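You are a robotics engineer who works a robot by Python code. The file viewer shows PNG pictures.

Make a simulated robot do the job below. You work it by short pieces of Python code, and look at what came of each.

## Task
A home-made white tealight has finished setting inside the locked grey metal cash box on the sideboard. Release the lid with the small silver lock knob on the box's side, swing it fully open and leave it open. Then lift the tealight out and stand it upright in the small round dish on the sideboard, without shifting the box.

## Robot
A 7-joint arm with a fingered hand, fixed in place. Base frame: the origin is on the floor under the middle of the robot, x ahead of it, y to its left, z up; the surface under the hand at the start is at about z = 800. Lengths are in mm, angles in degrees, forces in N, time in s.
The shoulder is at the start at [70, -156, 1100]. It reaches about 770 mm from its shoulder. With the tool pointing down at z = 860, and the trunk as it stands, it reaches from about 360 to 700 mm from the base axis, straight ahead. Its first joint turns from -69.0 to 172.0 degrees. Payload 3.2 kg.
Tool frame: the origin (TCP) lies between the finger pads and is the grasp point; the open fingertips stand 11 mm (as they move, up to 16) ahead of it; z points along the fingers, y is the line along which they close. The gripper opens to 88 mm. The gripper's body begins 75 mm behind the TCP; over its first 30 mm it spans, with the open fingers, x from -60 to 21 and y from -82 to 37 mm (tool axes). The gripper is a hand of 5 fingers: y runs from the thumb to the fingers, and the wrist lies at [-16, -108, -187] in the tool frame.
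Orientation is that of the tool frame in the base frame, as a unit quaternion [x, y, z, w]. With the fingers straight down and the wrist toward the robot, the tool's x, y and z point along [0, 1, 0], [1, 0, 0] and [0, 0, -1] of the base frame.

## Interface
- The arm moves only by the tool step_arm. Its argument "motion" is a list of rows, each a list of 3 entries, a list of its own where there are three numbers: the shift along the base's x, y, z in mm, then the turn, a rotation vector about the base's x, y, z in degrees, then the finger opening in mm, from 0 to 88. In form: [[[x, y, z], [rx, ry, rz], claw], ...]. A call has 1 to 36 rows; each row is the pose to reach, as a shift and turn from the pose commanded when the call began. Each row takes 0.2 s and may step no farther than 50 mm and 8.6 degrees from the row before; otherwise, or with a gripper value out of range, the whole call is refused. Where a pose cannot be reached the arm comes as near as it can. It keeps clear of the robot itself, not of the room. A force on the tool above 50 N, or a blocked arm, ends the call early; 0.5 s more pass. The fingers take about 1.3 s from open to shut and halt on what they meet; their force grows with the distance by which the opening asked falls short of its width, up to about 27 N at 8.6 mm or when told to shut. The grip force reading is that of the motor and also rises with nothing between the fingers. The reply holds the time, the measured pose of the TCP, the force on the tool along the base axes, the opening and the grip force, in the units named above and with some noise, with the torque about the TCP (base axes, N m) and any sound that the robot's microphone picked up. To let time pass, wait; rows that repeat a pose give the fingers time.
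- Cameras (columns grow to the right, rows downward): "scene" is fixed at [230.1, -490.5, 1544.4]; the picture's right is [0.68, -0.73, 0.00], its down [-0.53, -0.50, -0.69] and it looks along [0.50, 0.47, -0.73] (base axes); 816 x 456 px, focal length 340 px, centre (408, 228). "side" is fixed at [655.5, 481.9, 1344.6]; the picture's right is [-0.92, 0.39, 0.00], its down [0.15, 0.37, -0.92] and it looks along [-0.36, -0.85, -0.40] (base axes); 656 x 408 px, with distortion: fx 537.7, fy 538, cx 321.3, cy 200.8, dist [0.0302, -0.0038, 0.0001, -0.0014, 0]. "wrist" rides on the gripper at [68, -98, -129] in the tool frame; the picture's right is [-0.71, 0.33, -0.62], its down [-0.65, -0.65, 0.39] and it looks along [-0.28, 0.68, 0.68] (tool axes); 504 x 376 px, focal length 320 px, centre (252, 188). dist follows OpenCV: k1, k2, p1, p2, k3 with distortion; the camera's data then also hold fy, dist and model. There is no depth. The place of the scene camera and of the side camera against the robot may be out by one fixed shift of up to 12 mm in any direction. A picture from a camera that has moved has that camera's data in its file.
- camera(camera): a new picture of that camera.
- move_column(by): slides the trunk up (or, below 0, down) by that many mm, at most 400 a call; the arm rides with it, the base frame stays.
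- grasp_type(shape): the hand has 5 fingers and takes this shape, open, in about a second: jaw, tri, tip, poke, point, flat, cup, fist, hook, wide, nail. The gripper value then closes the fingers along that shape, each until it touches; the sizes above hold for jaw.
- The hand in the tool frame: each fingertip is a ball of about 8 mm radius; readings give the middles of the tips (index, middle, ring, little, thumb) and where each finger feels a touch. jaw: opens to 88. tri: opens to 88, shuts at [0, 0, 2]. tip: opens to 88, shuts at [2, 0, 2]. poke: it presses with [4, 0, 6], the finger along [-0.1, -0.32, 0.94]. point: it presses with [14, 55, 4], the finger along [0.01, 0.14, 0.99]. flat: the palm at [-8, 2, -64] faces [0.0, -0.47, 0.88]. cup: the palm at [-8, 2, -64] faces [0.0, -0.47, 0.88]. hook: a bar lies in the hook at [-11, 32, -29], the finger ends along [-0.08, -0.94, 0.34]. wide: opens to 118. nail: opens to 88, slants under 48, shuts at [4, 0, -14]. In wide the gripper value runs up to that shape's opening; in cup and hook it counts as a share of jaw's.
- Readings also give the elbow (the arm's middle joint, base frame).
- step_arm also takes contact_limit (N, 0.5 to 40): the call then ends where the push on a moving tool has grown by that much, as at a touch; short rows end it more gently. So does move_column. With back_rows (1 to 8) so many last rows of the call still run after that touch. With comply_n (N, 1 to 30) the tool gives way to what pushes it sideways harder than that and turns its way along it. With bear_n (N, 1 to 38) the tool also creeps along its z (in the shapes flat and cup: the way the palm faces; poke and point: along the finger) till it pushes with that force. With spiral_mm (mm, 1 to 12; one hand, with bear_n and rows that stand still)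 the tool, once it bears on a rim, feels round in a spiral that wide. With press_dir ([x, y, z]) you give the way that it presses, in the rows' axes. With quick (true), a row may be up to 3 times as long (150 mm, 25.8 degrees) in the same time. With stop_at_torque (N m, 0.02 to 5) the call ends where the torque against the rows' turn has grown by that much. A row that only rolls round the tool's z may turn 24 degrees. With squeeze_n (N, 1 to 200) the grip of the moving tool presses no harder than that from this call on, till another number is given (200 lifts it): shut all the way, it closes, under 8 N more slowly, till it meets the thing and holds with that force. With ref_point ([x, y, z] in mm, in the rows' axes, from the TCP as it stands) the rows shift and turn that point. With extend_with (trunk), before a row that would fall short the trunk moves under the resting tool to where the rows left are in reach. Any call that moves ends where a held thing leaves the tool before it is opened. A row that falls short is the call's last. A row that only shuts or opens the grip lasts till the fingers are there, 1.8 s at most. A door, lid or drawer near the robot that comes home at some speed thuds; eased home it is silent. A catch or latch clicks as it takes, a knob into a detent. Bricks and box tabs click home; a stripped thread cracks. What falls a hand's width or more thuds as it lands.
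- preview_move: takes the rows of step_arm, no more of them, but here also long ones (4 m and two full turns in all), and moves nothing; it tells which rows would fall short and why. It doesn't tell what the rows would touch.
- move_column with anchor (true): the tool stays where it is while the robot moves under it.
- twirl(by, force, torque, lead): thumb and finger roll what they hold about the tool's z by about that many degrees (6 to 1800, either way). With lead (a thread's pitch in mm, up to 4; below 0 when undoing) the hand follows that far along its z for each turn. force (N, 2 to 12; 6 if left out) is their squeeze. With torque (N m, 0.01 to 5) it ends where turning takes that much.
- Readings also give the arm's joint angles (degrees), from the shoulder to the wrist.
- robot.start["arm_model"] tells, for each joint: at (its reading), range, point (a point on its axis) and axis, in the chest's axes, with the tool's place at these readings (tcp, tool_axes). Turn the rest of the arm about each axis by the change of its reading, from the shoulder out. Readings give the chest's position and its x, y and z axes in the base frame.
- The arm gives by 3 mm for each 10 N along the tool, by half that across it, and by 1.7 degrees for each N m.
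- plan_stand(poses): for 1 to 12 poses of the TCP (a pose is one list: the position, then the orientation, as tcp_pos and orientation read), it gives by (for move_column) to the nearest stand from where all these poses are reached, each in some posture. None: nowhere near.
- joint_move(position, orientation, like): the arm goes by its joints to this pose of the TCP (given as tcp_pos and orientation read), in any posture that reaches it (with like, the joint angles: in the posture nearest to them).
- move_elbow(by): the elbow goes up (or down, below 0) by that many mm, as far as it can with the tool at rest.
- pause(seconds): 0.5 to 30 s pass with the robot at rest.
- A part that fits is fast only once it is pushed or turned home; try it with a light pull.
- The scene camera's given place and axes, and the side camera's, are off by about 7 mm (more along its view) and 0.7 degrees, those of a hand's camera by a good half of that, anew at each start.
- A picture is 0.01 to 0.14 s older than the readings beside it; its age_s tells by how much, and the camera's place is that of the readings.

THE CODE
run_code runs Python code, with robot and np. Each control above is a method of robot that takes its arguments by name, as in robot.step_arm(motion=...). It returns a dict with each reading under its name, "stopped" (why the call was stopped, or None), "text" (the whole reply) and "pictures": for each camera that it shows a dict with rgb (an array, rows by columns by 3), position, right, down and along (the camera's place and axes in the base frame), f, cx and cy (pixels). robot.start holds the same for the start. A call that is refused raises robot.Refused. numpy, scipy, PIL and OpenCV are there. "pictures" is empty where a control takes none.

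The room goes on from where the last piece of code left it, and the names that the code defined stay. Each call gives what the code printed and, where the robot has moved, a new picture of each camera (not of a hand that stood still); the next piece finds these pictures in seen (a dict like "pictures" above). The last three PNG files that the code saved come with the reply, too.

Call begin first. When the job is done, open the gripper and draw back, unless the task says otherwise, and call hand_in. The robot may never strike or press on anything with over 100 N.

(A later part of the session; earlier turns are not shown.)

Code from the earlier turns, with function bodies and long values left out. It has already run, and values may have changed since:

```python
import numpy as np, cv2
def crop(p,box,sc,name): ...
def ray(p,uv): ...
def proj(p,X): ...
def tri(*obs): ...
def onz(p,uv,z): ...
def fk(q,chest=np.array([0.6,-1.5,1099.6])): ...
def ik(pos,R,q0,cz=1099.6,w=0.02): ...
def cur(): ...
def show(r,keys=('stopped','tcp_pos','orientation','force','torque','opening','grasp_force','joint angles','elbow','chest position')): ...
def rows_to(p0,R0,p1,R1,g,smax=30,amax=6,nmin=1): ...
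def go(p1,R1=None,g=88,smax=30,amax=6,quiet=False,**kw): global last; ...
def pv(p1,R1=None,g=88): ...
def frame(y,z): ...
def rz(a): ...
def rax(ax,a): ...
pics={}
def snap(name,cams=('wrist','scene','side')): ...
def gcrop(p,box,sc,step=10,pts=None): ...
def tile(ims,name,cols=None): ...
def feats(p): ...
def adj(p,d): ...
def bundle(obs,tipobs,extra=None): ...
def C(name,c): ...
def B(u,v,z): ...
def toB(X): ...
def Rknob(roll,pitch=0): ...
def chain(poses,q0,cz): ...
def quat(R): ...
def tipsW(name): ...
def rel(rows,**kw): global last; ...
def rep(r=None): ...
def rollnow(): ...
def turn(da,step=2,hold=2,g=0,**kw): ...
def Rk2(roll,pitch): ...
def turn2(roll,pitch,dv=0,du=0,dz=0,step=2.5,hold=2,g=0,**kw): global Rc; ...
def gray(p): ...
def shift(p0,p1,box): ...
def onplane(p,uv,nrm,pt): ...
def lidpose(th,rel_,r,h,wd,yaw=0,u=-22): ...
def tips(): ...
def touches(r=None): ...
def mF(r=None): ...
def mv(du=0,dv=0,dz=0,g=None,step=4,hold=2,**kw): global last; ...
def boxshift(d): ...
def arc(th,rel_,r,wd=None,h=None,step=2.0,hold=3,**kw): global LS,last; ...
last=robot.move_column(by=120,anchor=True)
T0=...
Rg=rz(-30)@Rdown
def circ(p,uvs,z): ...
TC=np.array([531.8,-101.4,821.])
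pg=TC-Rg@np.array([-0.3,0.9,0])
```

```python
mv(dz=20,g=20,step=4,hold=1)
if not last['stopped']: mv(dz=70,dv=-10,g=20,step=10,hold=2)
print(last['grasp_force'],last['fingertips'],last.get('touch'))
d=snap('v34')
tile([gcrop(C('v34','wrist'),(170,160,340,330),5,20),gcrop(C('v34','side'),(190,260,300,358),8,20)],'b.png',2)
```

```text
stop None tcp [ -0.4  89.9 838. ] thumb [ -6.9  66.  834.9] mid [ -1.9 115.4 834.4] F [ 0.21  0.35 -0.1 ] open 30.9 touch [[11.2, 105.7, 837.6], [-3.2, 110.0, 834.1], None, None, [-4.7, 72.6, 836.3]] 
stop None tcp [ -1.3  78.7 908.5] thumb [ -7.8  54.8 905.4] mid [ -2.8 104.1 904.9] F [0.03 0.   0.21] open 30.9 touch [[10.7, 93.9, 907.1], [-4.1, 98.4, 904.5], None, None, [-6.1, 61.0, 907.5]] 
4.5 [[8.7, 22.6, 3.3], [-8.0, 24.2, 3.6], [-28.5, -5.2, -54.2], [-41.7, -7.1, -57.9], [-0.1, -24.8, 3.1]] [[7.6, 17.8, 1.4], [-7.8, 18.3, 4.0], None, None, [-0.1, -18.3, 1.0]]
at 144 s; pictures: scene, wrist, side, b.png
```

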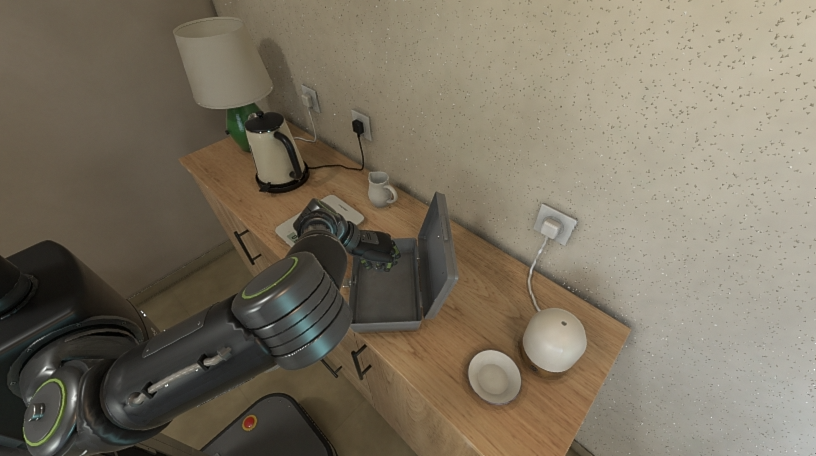

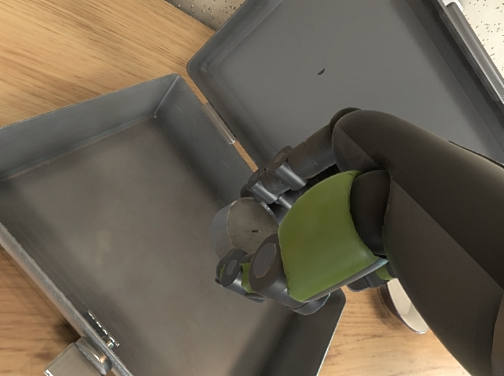

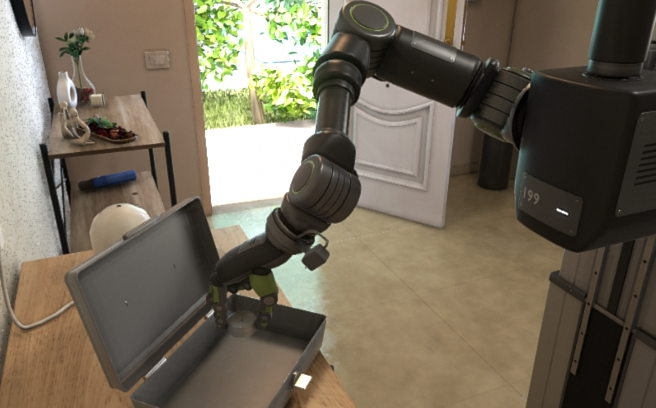

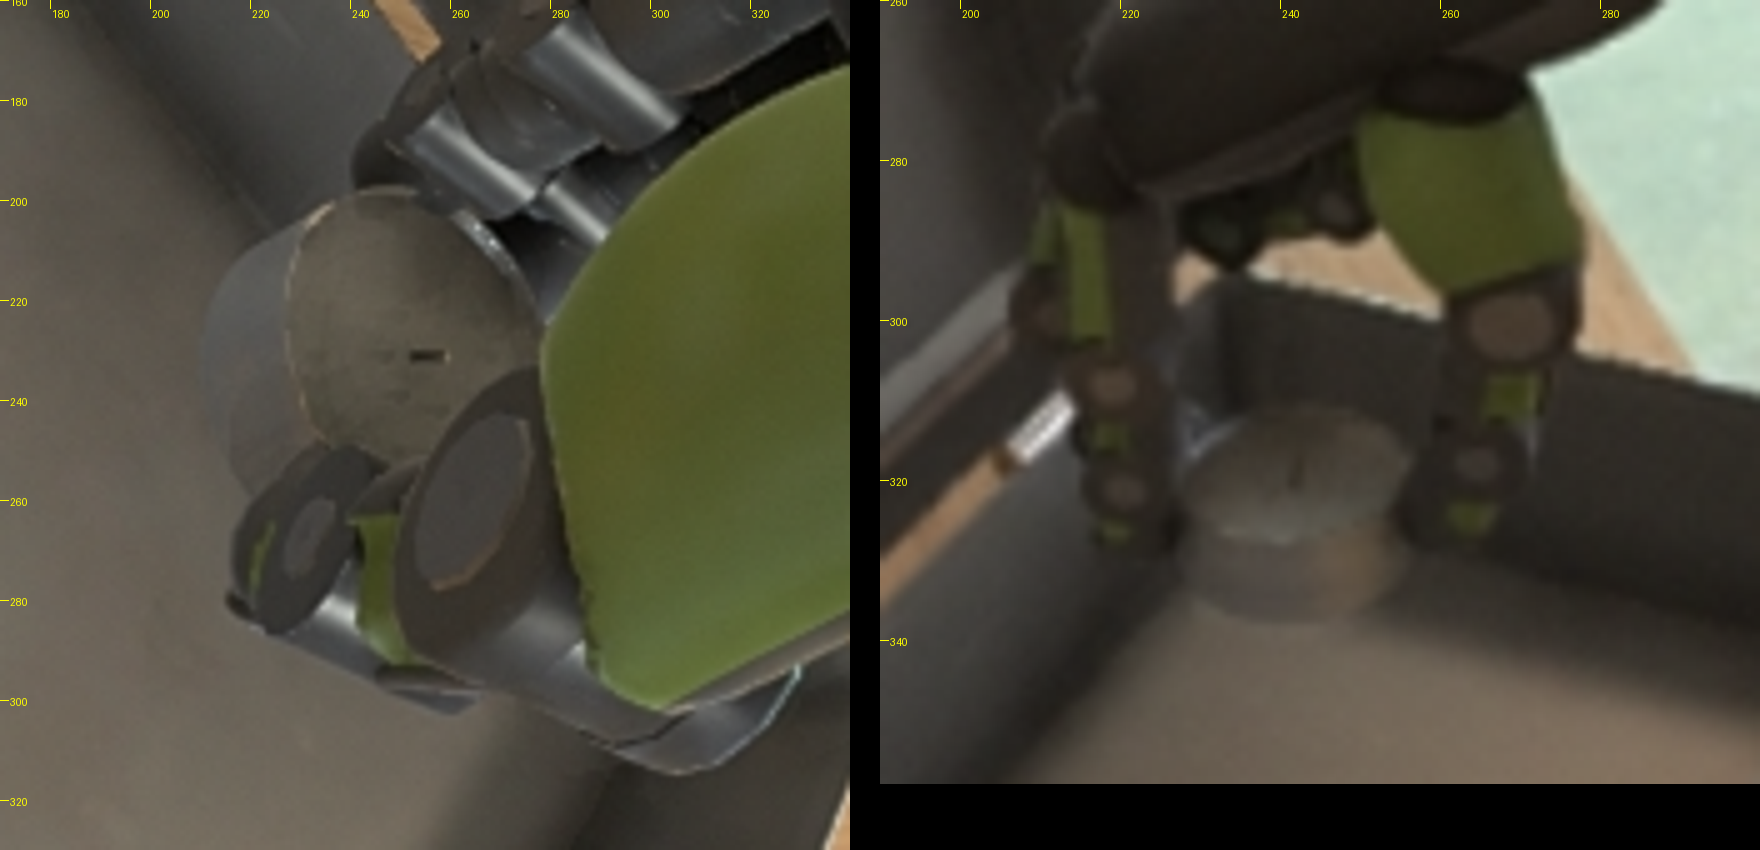

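```python
DC=np.array([525.6,-429.5])
for tgt,sm in((B(0,70,1078),15),(np.array([495,-432,1078.]),18),(np.r_[DC,900],15)):
    go(tgt,Rg,g=20,smax=sm,quiet=True);rep()
    if last['stopped']:break
print(last['tcp_pos'],last['fingertips'])
d=snap('v35')
ring=[np.r_[DC+31.3*np.array([np.cos(a),np.sin(a)]),808] for a in np.linspace(0,2*np.pi,13)]
tile([gcrop(C('v35','wrist'),(100,140,340,350),4,20,pts=ring),gcrop(C('v35','scene'),(440,290,600,420),6,20,pts=ring)],'b.png',2)
```

```text
stop None | uvz [   0.9   71.6 1077.2] F uvz [-0.4  0.4 -0.1] T uvz [-0.01  0.02  0.01] open 30.9 gf 5.5 q [136, 36, 60, 105, 87, 82, -88]
    {'touch': [[6.8, 18.0, 0.8], [-7.9, 18.6, 3.6], None, None, [-0.4, -18.3, 1.7]], "joints allow a turn about the tool's z of": [90.0, -60.0]}
stop None | uvz [-261.8  293.5 1078.7] F uvz [-0.7 -0.  -0.3] T uvz [-0.04  0.04  0.02] open 31.7 gf 5.0 q [152, 86, 47, 95, 73, 79, -143]
    {'touch': [[7.8, 17.7, 1.6], [-8.7, 17.7, 2.9], None, None, [0.6, -17.9, 2.5]], "joints allow a turn about the tool's z of": [110.0, -20.0]}
stop None | uvz [-237.6  315.8  899.7] F uvz [-0.5 -0.4  0.5] T uvz [-0.    0.03  0.01] open 31.7 gf 4.6 q [133, 79, 32, 91, 68, 48, -128]
    {'touch': [[8.6, 17.8, 1.1], [-7.9, 18.8, 2.6], None, None, [1.0, -18.2, 2.3]], "joints allow a turn about the tool's z of": [100.0, -20.0]}
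[526.0, -429.7, 899.7] [[10.0, 23.8, 2.9], [-9.1, 22.2, 3.4], [-27.6, -4.7, -53.4], [-42.0, -6.2, -58.7], [0.0, -24.9, 2.5]]
at 154 s; pictures: scene, wrist, side, b.png
```

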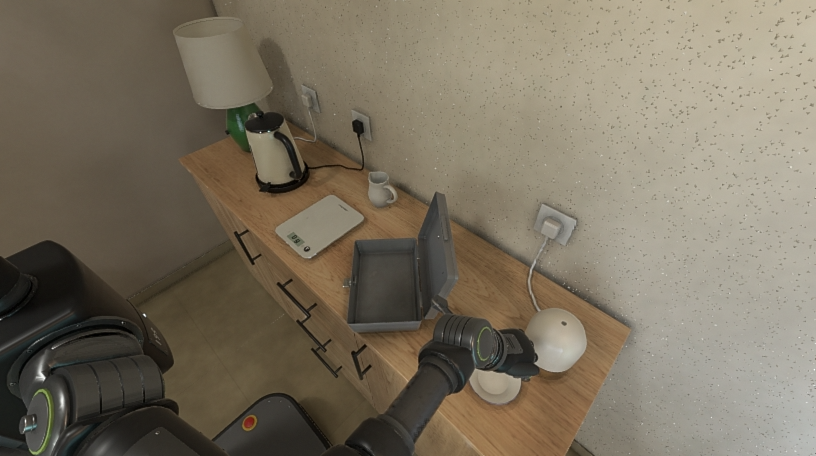

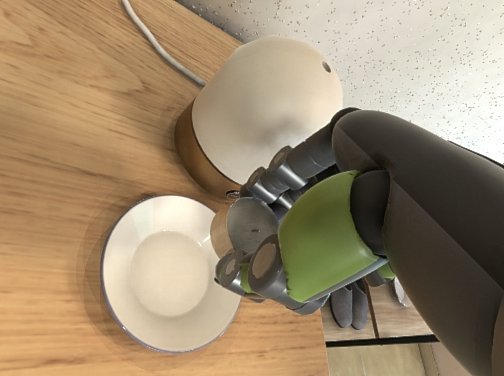

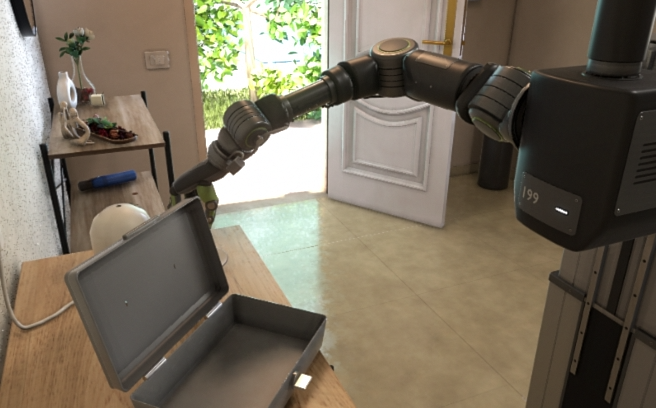

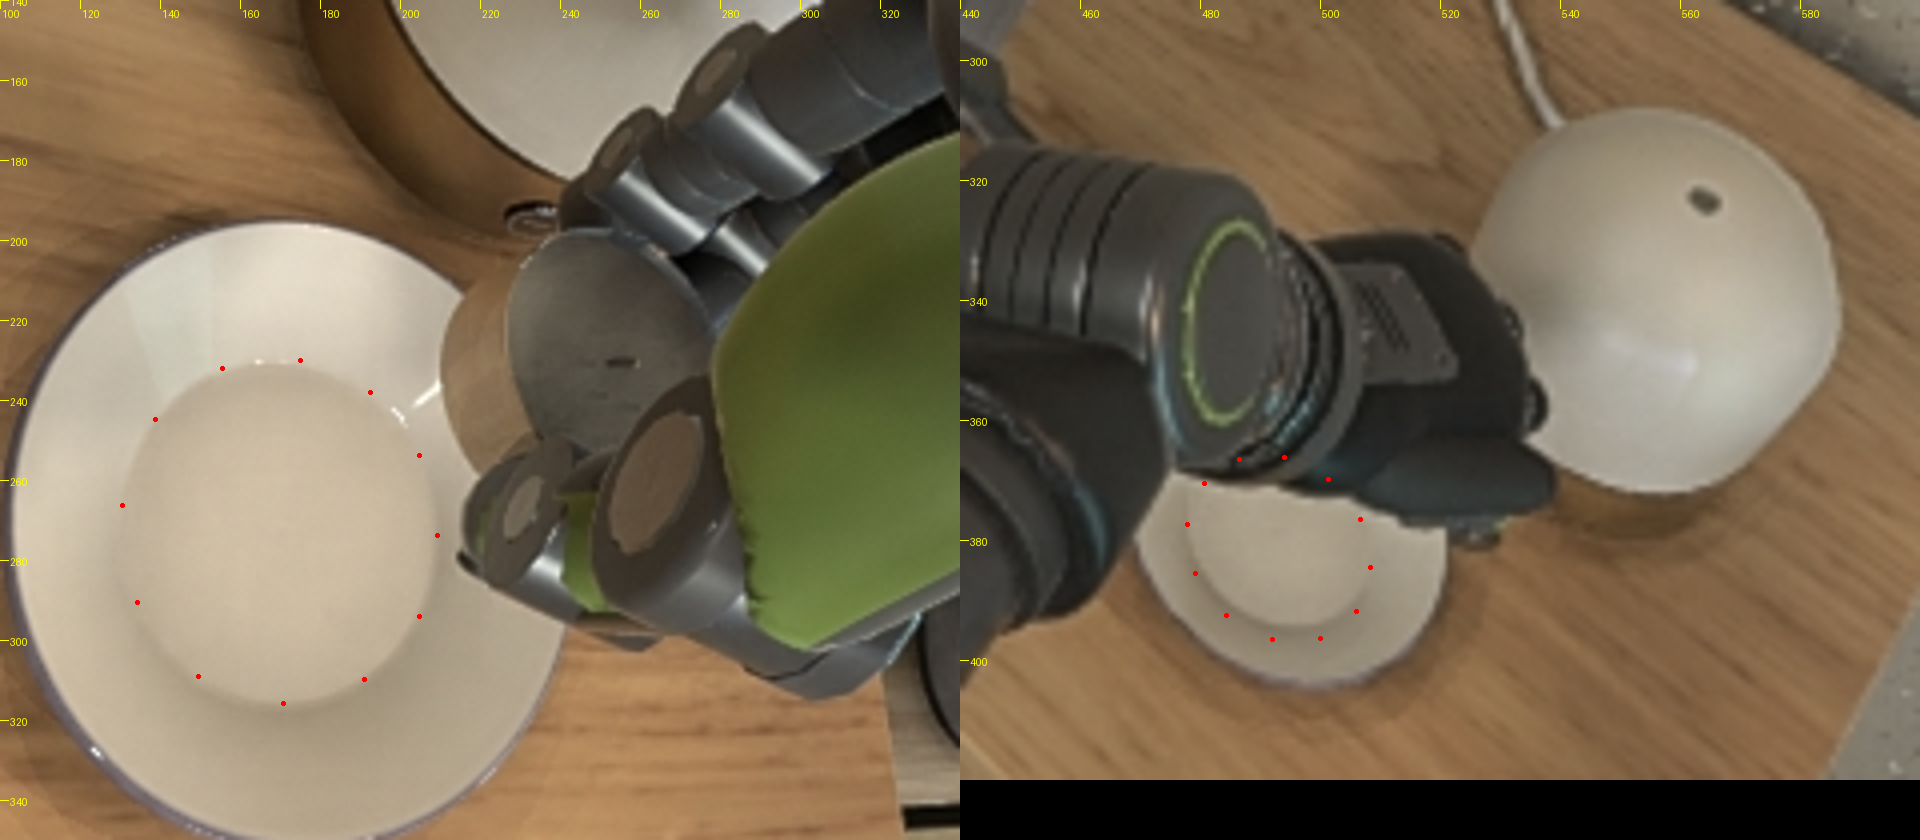

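```python
go(np.r_[DC-0.7*Rg[:2,1],832],Rg,g=20,smax=6,quiet=True,contact_limit=3);rep();print(last['tcp_pos'])
if not last['stopped']:
    mv(dz=-6,g=20,step=1.5,hold=3,contact_limit=2)
    for k in range(10):
        if last['stopped'] or mF()[2]>0.9:break
        mv(dz=-1.2,g=20,step=1.2,hold=3,contact_limit=2)
print(last['tcp_pos'])
d=snap('v36')
tile([gcrop(C('v36','wrist'),(140,130,340,330),5,20,pts=ring),gcrop(C('v36','scene'),(440,310,580,420),6,20)],'b.png',2)
```

```text
stop None | uvz [-237.1  315.2  832.4] F uvz [ 0.4 -0.1  0.3] T uvz [0.04 0.01 0.  ] open 31.7 gf 5.0 q [119, 73, 32, 87, 63, 35, -118]
    {'touch': [[7.6, 18.1, 1.6], [-8.5, 17.2, 3.1], None, None, [1.1, -18.5, 1.8]], "joints allow a turn about the tool's z of": [90.0, -10.0]}
[525.9, -428.9, 832.4]
stop None tcp [-237.9  315.3  825.7] thumb [-244.4  291.2  823.2] mid [-240.8  339.6  820.9] F [ 0.13  0.08 -0.43] open 31.4 touch [[-226.3, 330.7, 825.2], [-241.4, 335.0, 821.7], None, None, [-243.5, 298.3, 823.8]] 
stop None tcp [-238.2  314.4  823.9] thumb [-244.7  290.4  821.4] mid [-241.1  338.8  819.1] F [0.09 0.22 0.25] open 30.7 touch [[-226.6, 330.1, 822.5], [-240.7, 333.4, 819.9], None, None, [-241.8, 297.1, 822.0]] 
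stop None tcp [-237.8  315.3  824.4] thumb [-245.4  291.6  822. ] mid [-240.7  339.6  819.6] F [ 0.2   0.03 -0.42] open 29.8 touch [[-226.6, 330.9, 823.3], [-240.9, 334.7, 820.6], None, None, [-242.7, 297.8, 822.0]] 
stop None tcp [-237.1  315.2  822.7] thumb [-243.6  290.8  820.6] mid [-240.4  339.5  820.1] F [ 0.4  -0.19 -0.05] open 32.1 touch [[-225.8, 330.6, 821.9], [-240.1, 334.9, 820.0], None, None, [-240.8, 297.7, 820.4]] 
stop None tcp [-237.9  315.5  821.3] thumb [-244.3  291.1  819.2] mid [-241.1  339.7  818.7] F [-0.06 -0.11  0.19] open 32.2 touch [[-227.0, 331.1, 821.7], [-240.4, 334.7, 818.0], None, None, [-241.6, 297.7, 819.3]] 
stop None tcp [-237.9  315.4  821. ] thumb [-243.2  291.   818.5] mid [-241.1  339.7  818.4] F [-0.02  0.39  1.95] open 32.6 touch [[-226.6, 330.8, 821.0], [-241.3, 334.7, 818.8], None, None, [-242.0, 298.5, 818.9]] 
[525.5, -429.6, 821.0]
at 164 s; pictures: scene, wrist, side, b.png
```

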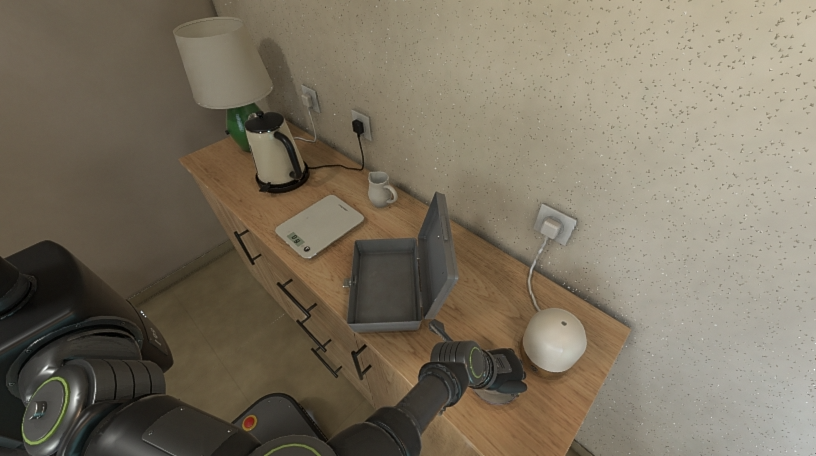

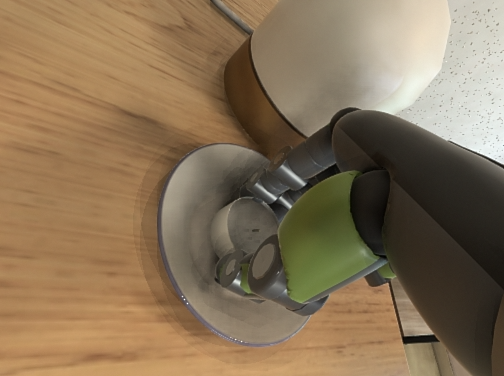

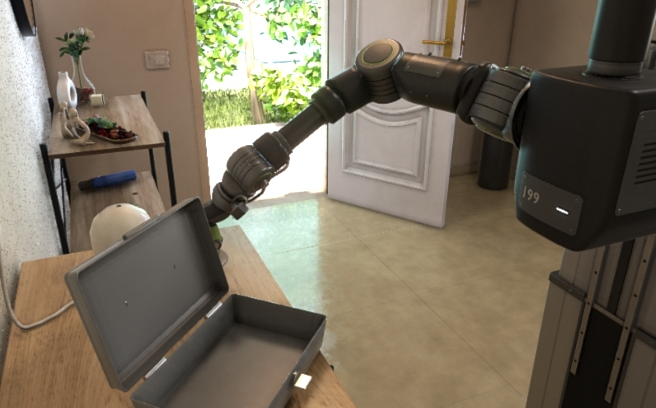

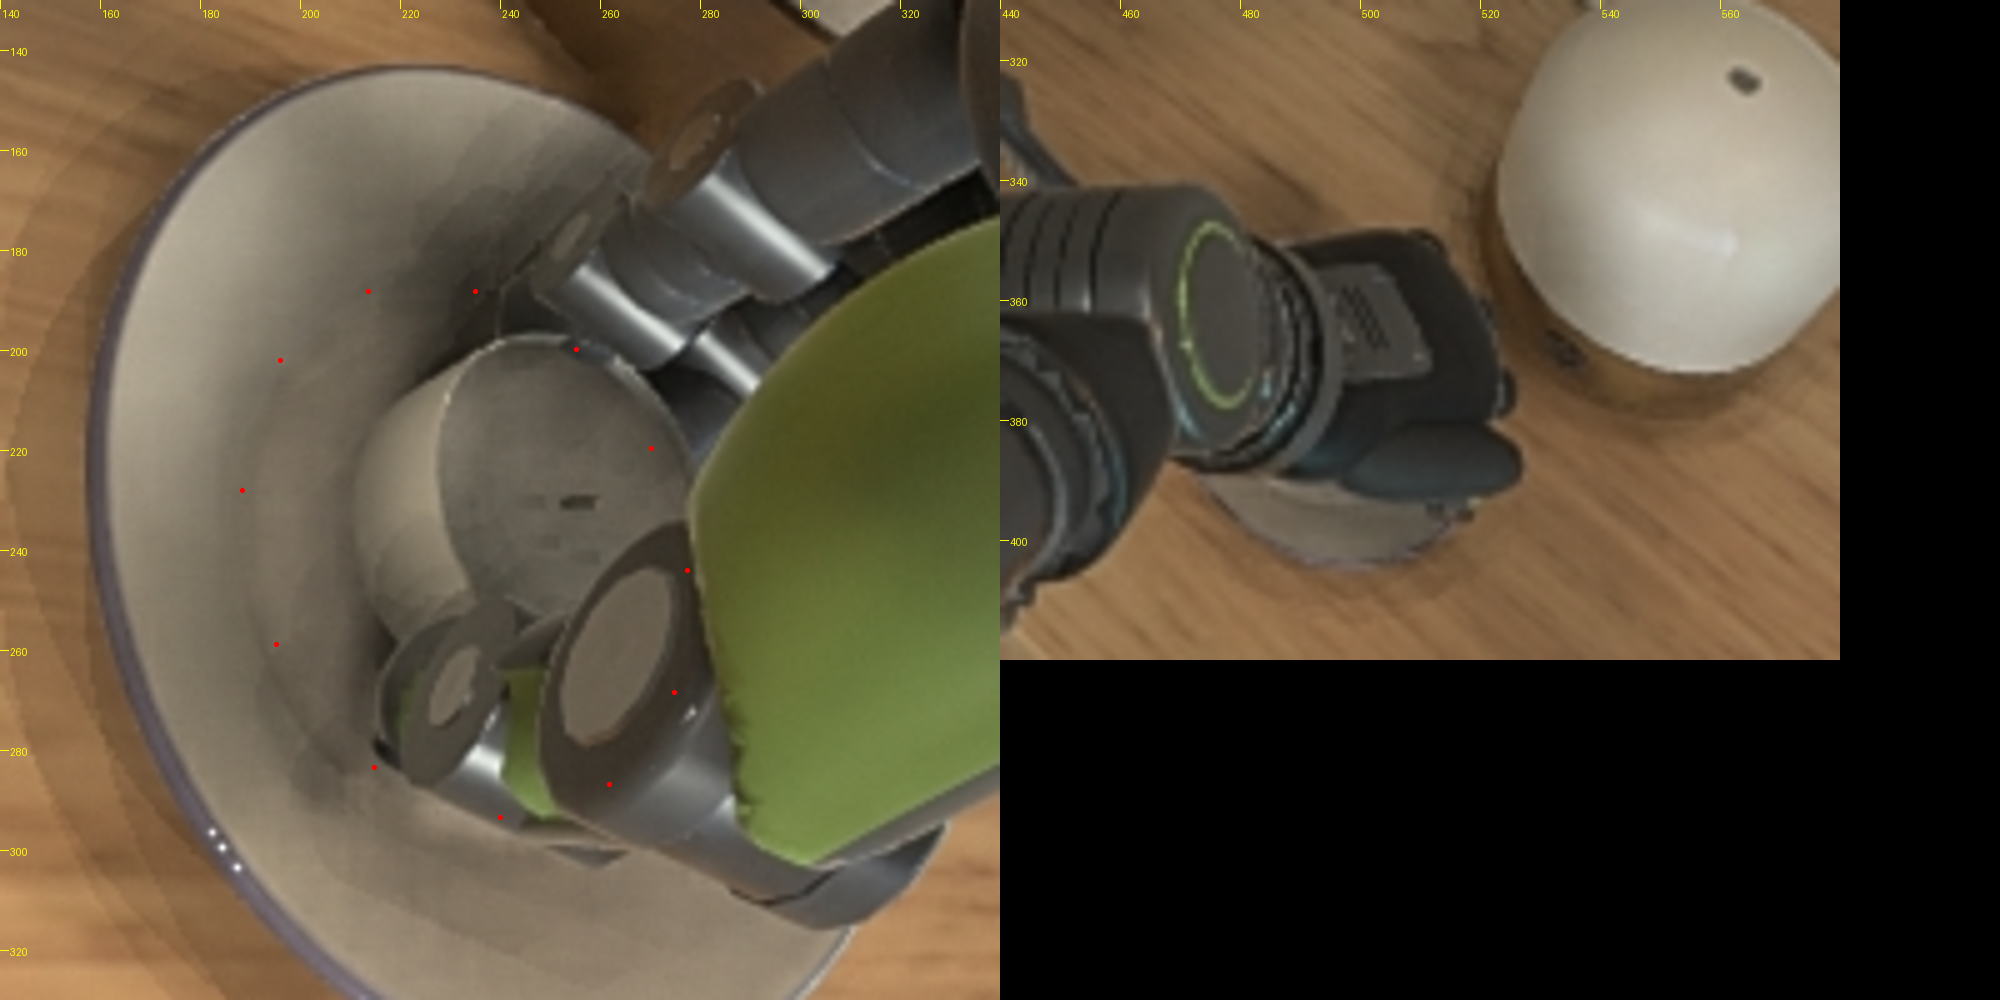

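```python
mv(g=38,hold=2)
mv(g=46,hold=2)
mv(dz=24,g=46,step=4,hold=0,contact_limit=3)
go([510,-425,930],Rg,g=46,smax=15,quiet=True);rep()
d=snap('v37')
tile([gcrop(C('v37','wrist'),(60,160,280,350),5,20,pts=ring),gcrop(C('v37','scene'),(440,310,580,420),6,20)],'b.png',1)
```

```text
stop None tcp [-238.4  315.2  821.9] thumb [-245.4  288.9  820. ] mid [-240.6  342.7  818.3] F [-0.22  0.05  0.63] open 36.5 touch [[-215.9, 342.9, 812.8], None, None, None, None] 
stop None tcp [-237.6  315.9  822.9] thumb [-245.   287.5  821.3] mid [-237.7  348.2  819.4] F [-0.5  -0.22  1.83] open 46.9 touch [[-214.5, 347.2, 813.2], None, None, None, [-242.6, 282.4, 811.9]] 
stop None tcp [-238.9  314.8  843.6] thumb [-247.5  283.8  840.1] mid [-239.   347.2  840.1] F [-0.42 -0.28  0.3 ] open 46.9 touch None 
stop None | uvz [-245.3  302.   932.3] F uvz [-0.3  0.1 -1. ] T uvz [-0.01 -0.   -0.02] open 46.7 gf 0.0 q [138, 87, 37, 97, 64, 57, -131]
    {"joints allow a turn about the tool's z of": [110.0, -20.0]}
at 170 s; pictures: scene, wrist, side, b.png
```

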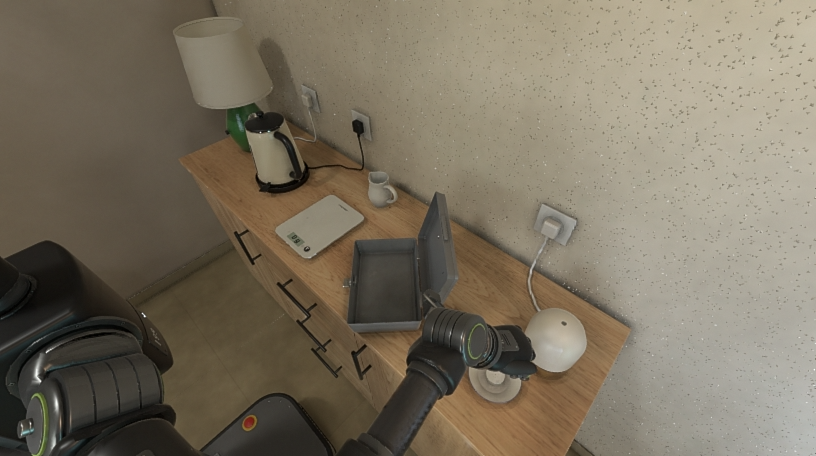

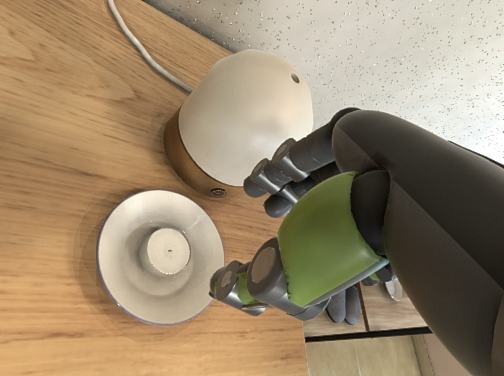

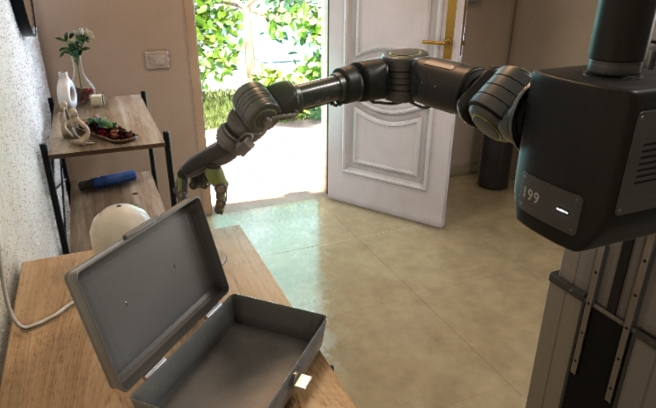

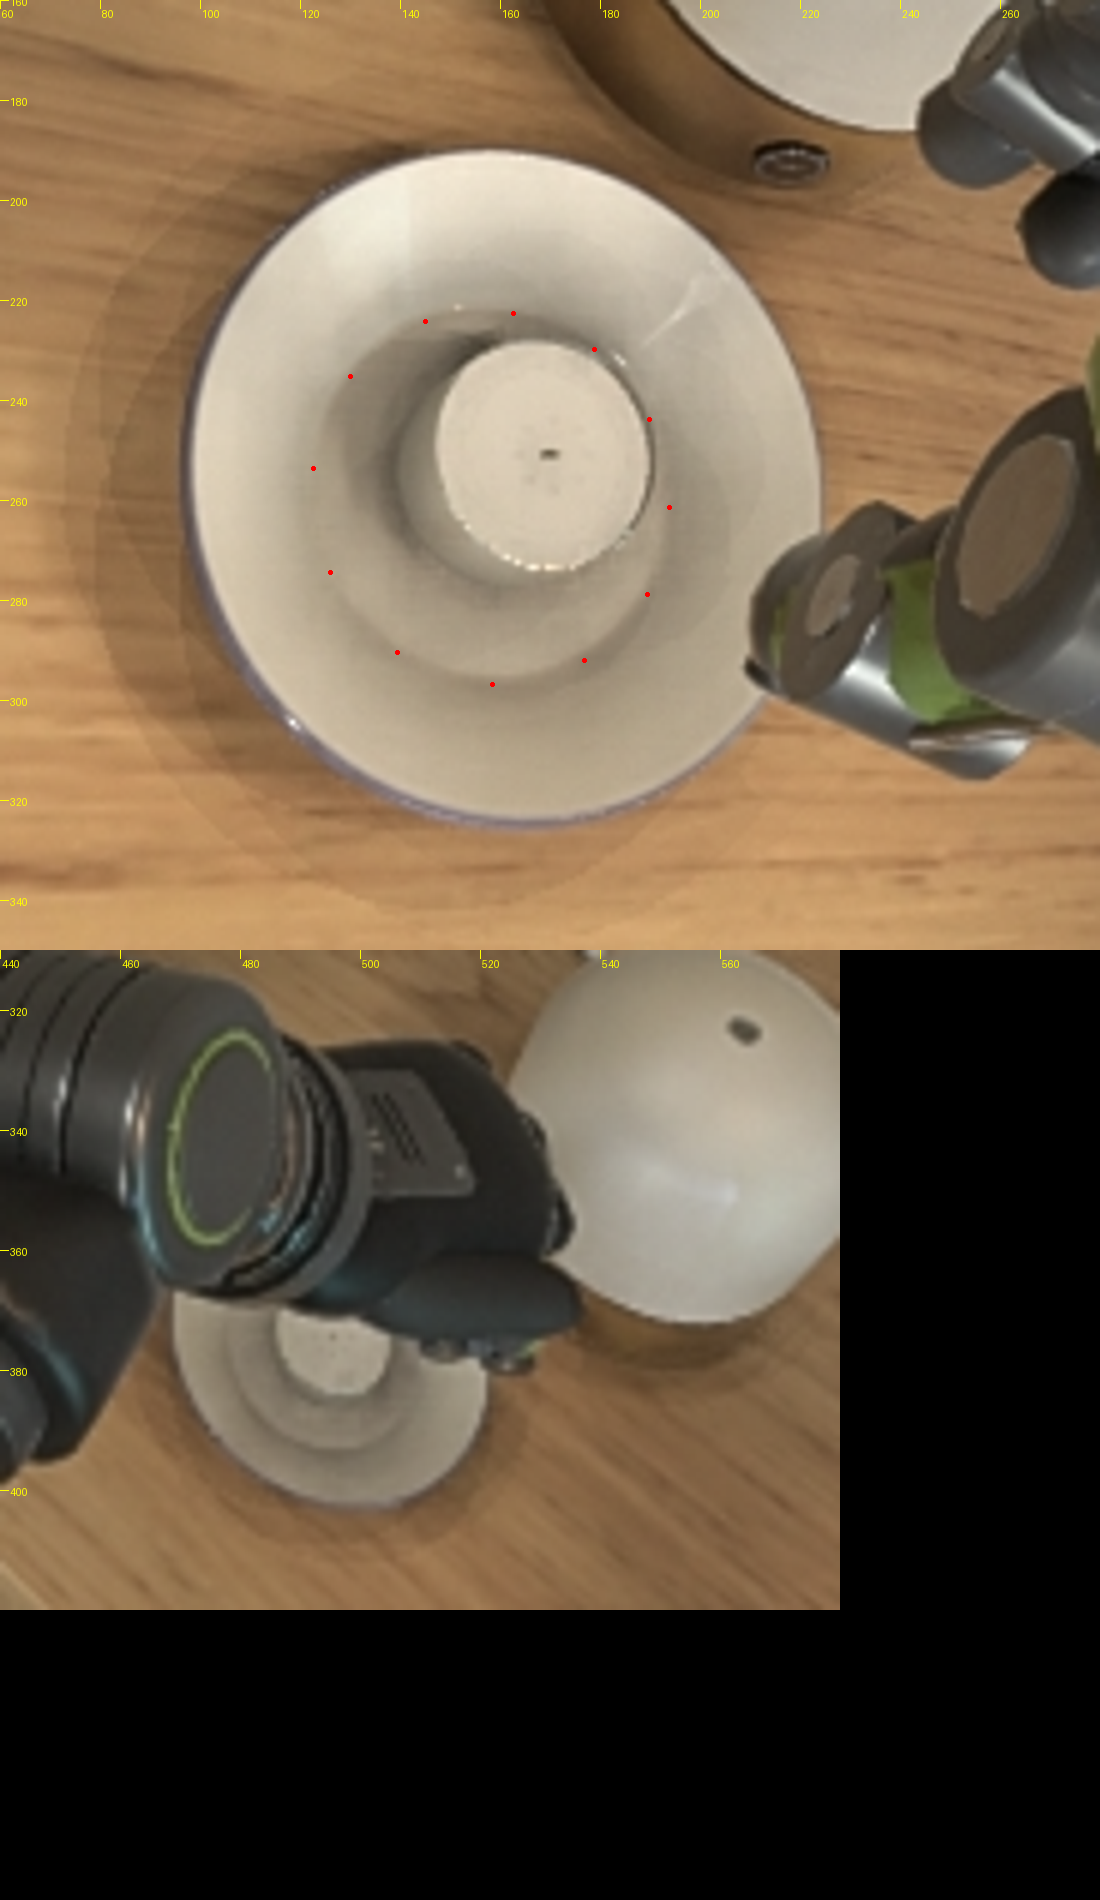

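```python
go([480,-420,1110],Rg,g=88,smax=25,quiet=True);rep()
go([400,0,1180],Rg,g=88,smax=30,quiet=True);rep()
last=robot.pause(seconds=2)
d=snap('end')
print('knob boss side',shift(pics['v14']['side'],d['side'],(288,368,316,394)))
print('lid corner since opening',shift(pics['v26']['side'],d['side'],(55,260,100,320)))
print('box bottom edge scene',shift(pics['start']['scene'],d['scene'],(346,328,424,338)))
for nm,box in(('dish',(464,345,526,410)),('diffuser',(520,305,590,378)),('jug',(364,168,400,210)),('kettle',(255,160,312,196))):
    print(nm,shift(pics['start']['scene'],d['scene'],box))
tile([gcrop(pics['start']['scene'],(330,185,540,415),4,20),gcrop(d['scene'],(330,185,540,415),4,20),gcrop(pics['start']['side'],(110,290,340,408),4,20),gcrop(d['side'],(110,290,340,408),4,20)],'b.png',2)
```

```text
stop None | uvz [-262.7  274.9 1108.9] F uvz [-0.2 -0.8  0.2] T uvz [ 0.01 -0.04  0.  ] open 84.8 gf 0.0 q [153, 86, 52, 98, 73, 85, -142]
    {"joints allow a turn about the tool's z of": [110.0, -20.0]}
stop None | uvz [ -23.9  -76.4 1181.9] F uvz [-1.4  1.1 -0.8] T uvz [-0.03 -0.01  0.01] open 84.8 gf 0.0 q [151, 26, 74, 107, 109, 98, -80]
    {"joints allow a turn about the tool's z of": [70.0, -80.0]}
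knob boss side (array([-2.57, -0.81], dtype=float32), 0.794)
lid corner since opening (array([ 0.08, -0.04], dtype=float32), 0.984)
box bottom edge scene (array([ 0.04, -0.15], dtype=float32), 0.902)
dish (array([ 0.35, -1.5 ], dtype=float32), 0.87)
diffuser (array([0.32, 0.06], dtype=float32), 0.99)
jug (array([-0.16, -0.06], dtype=float32), 0.979)
kettle (array([-0.58,  0.27], dtype=float32), 0.568)
at 178 s; pictures: scene, wrist, side, b.png
```

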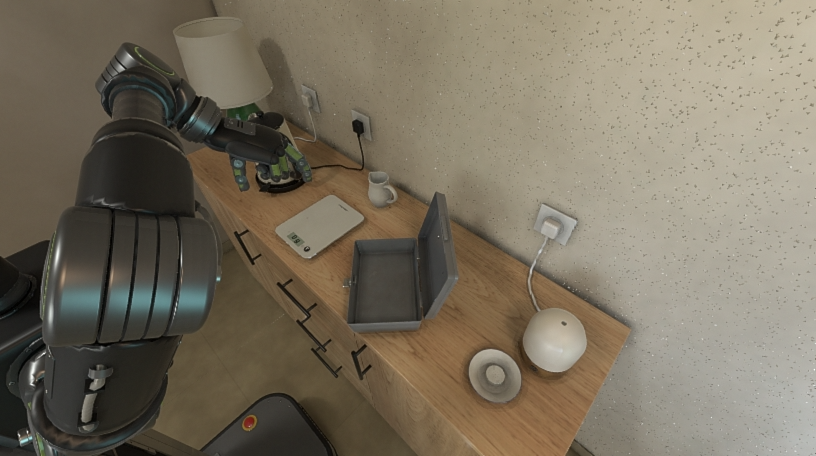

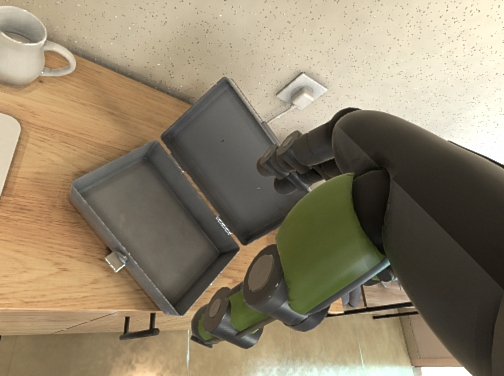

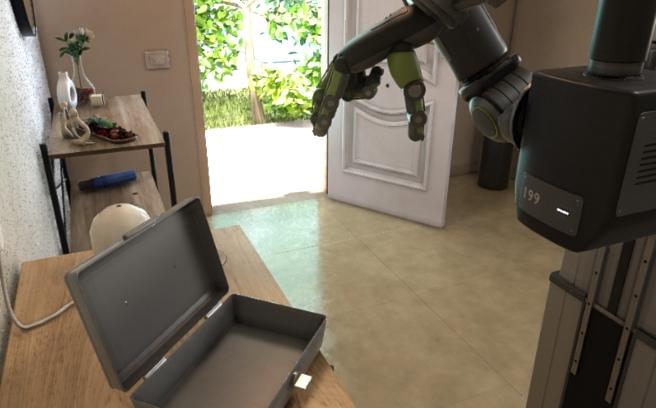

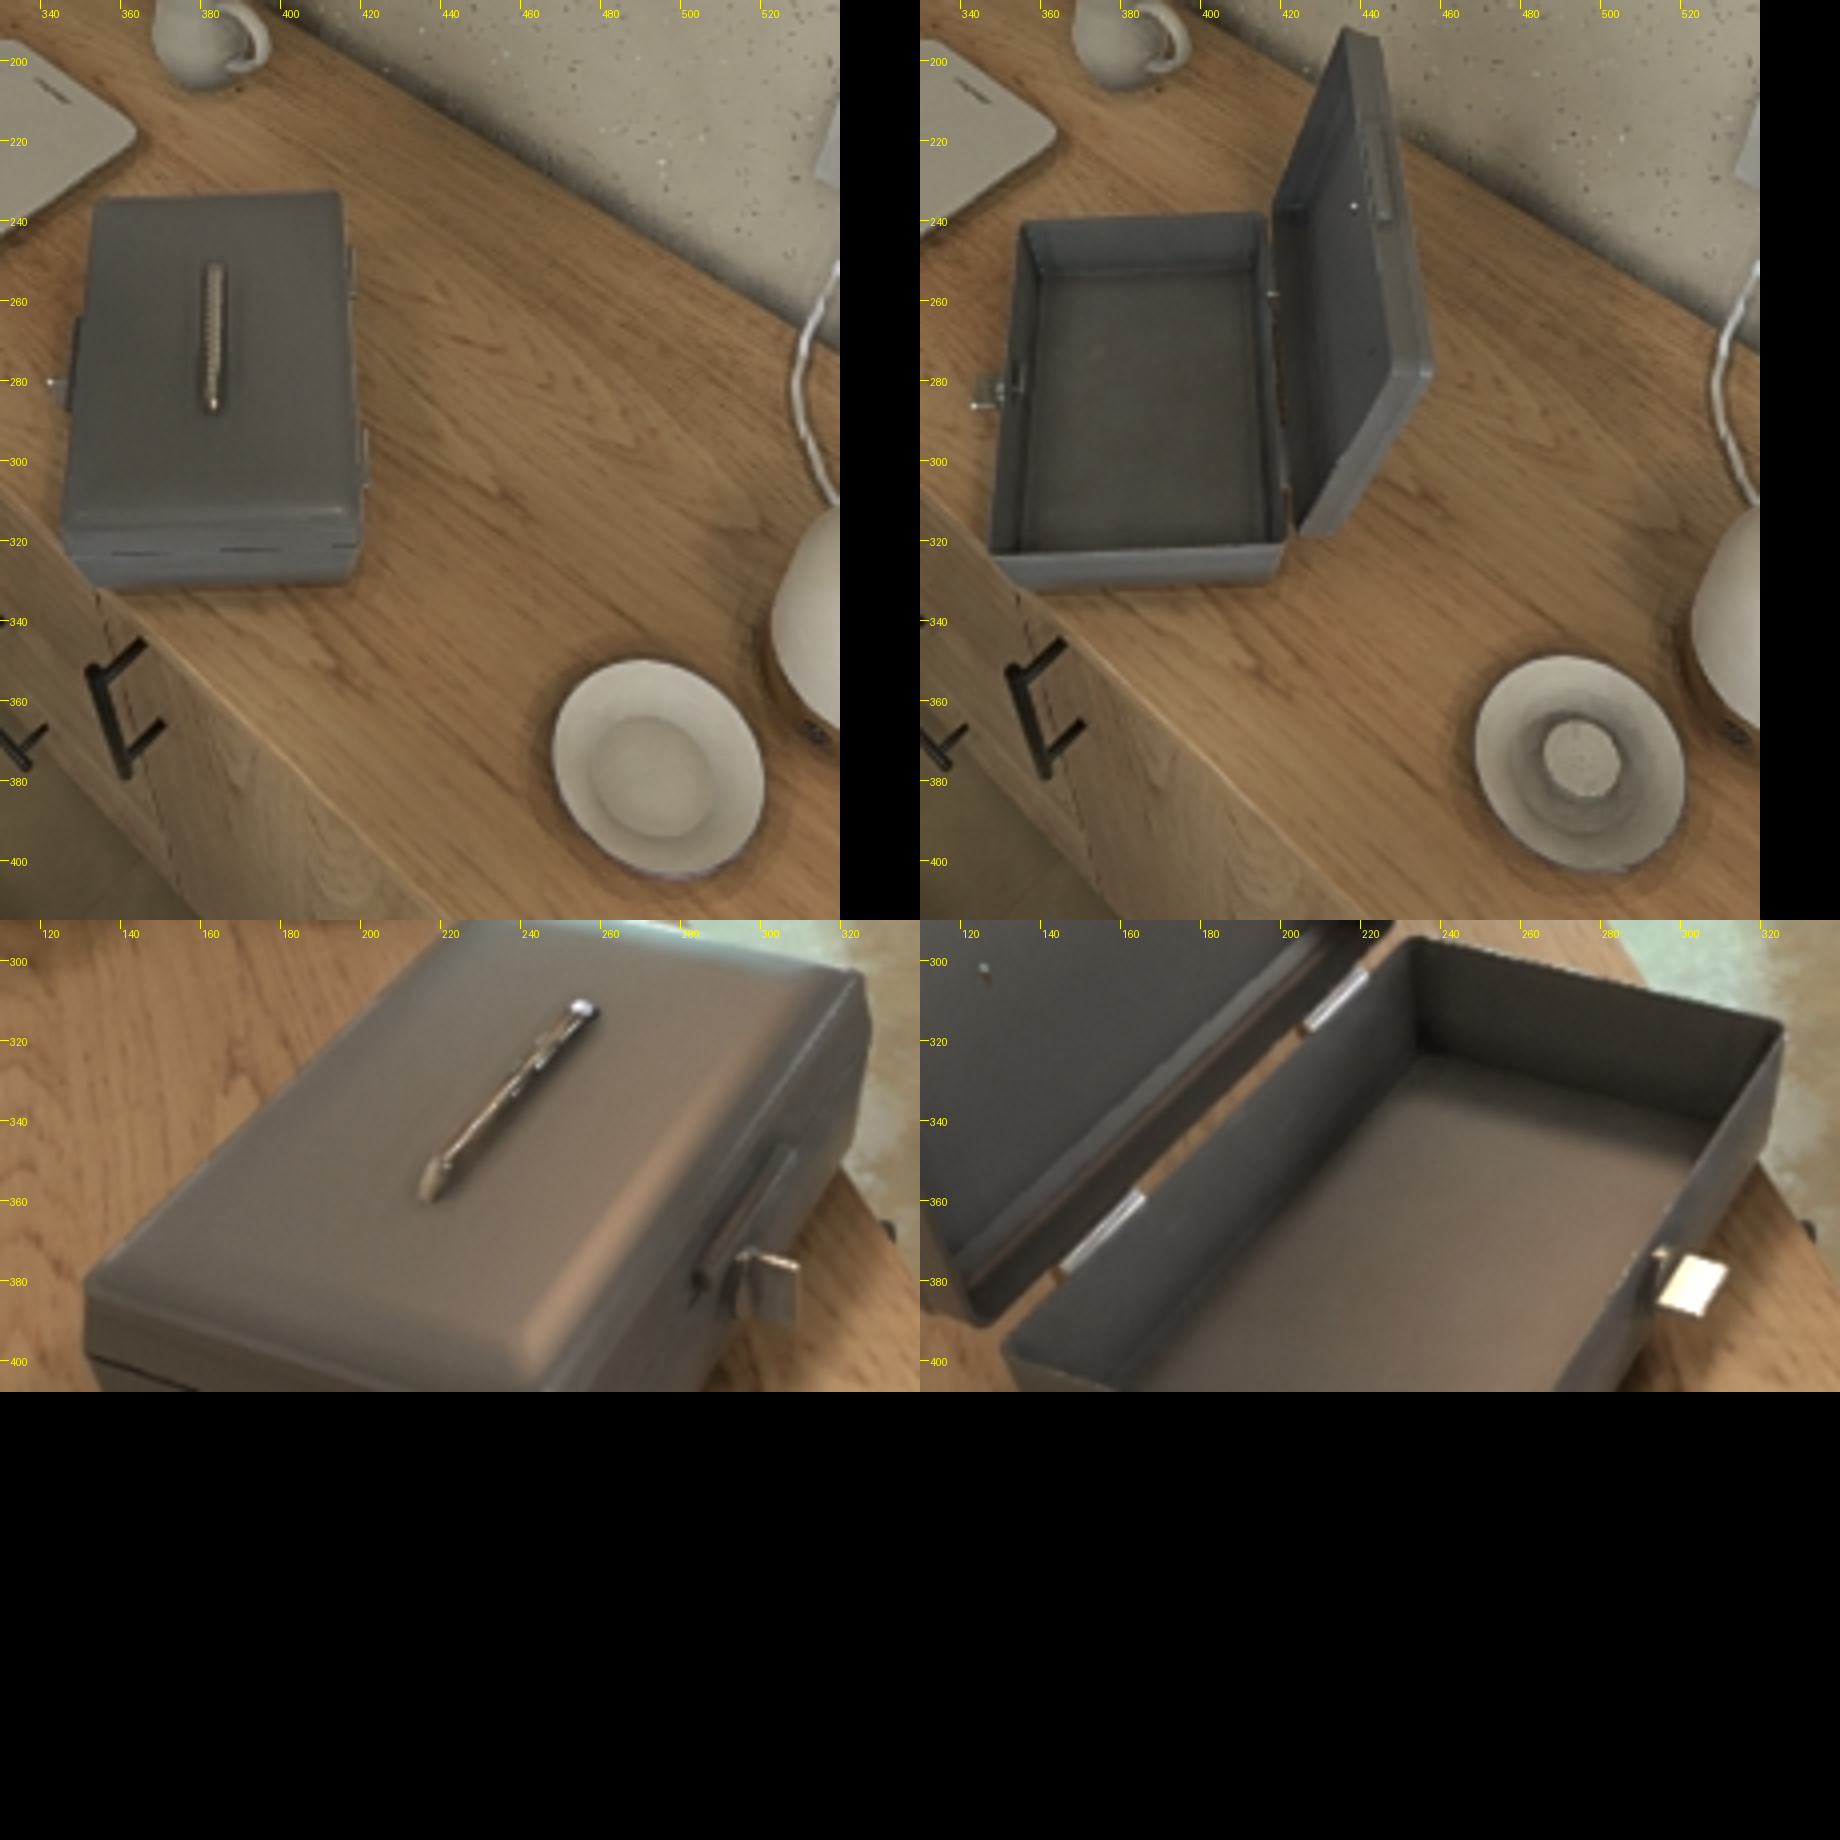

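Request:
hand_in()

```text
Handed in.
```

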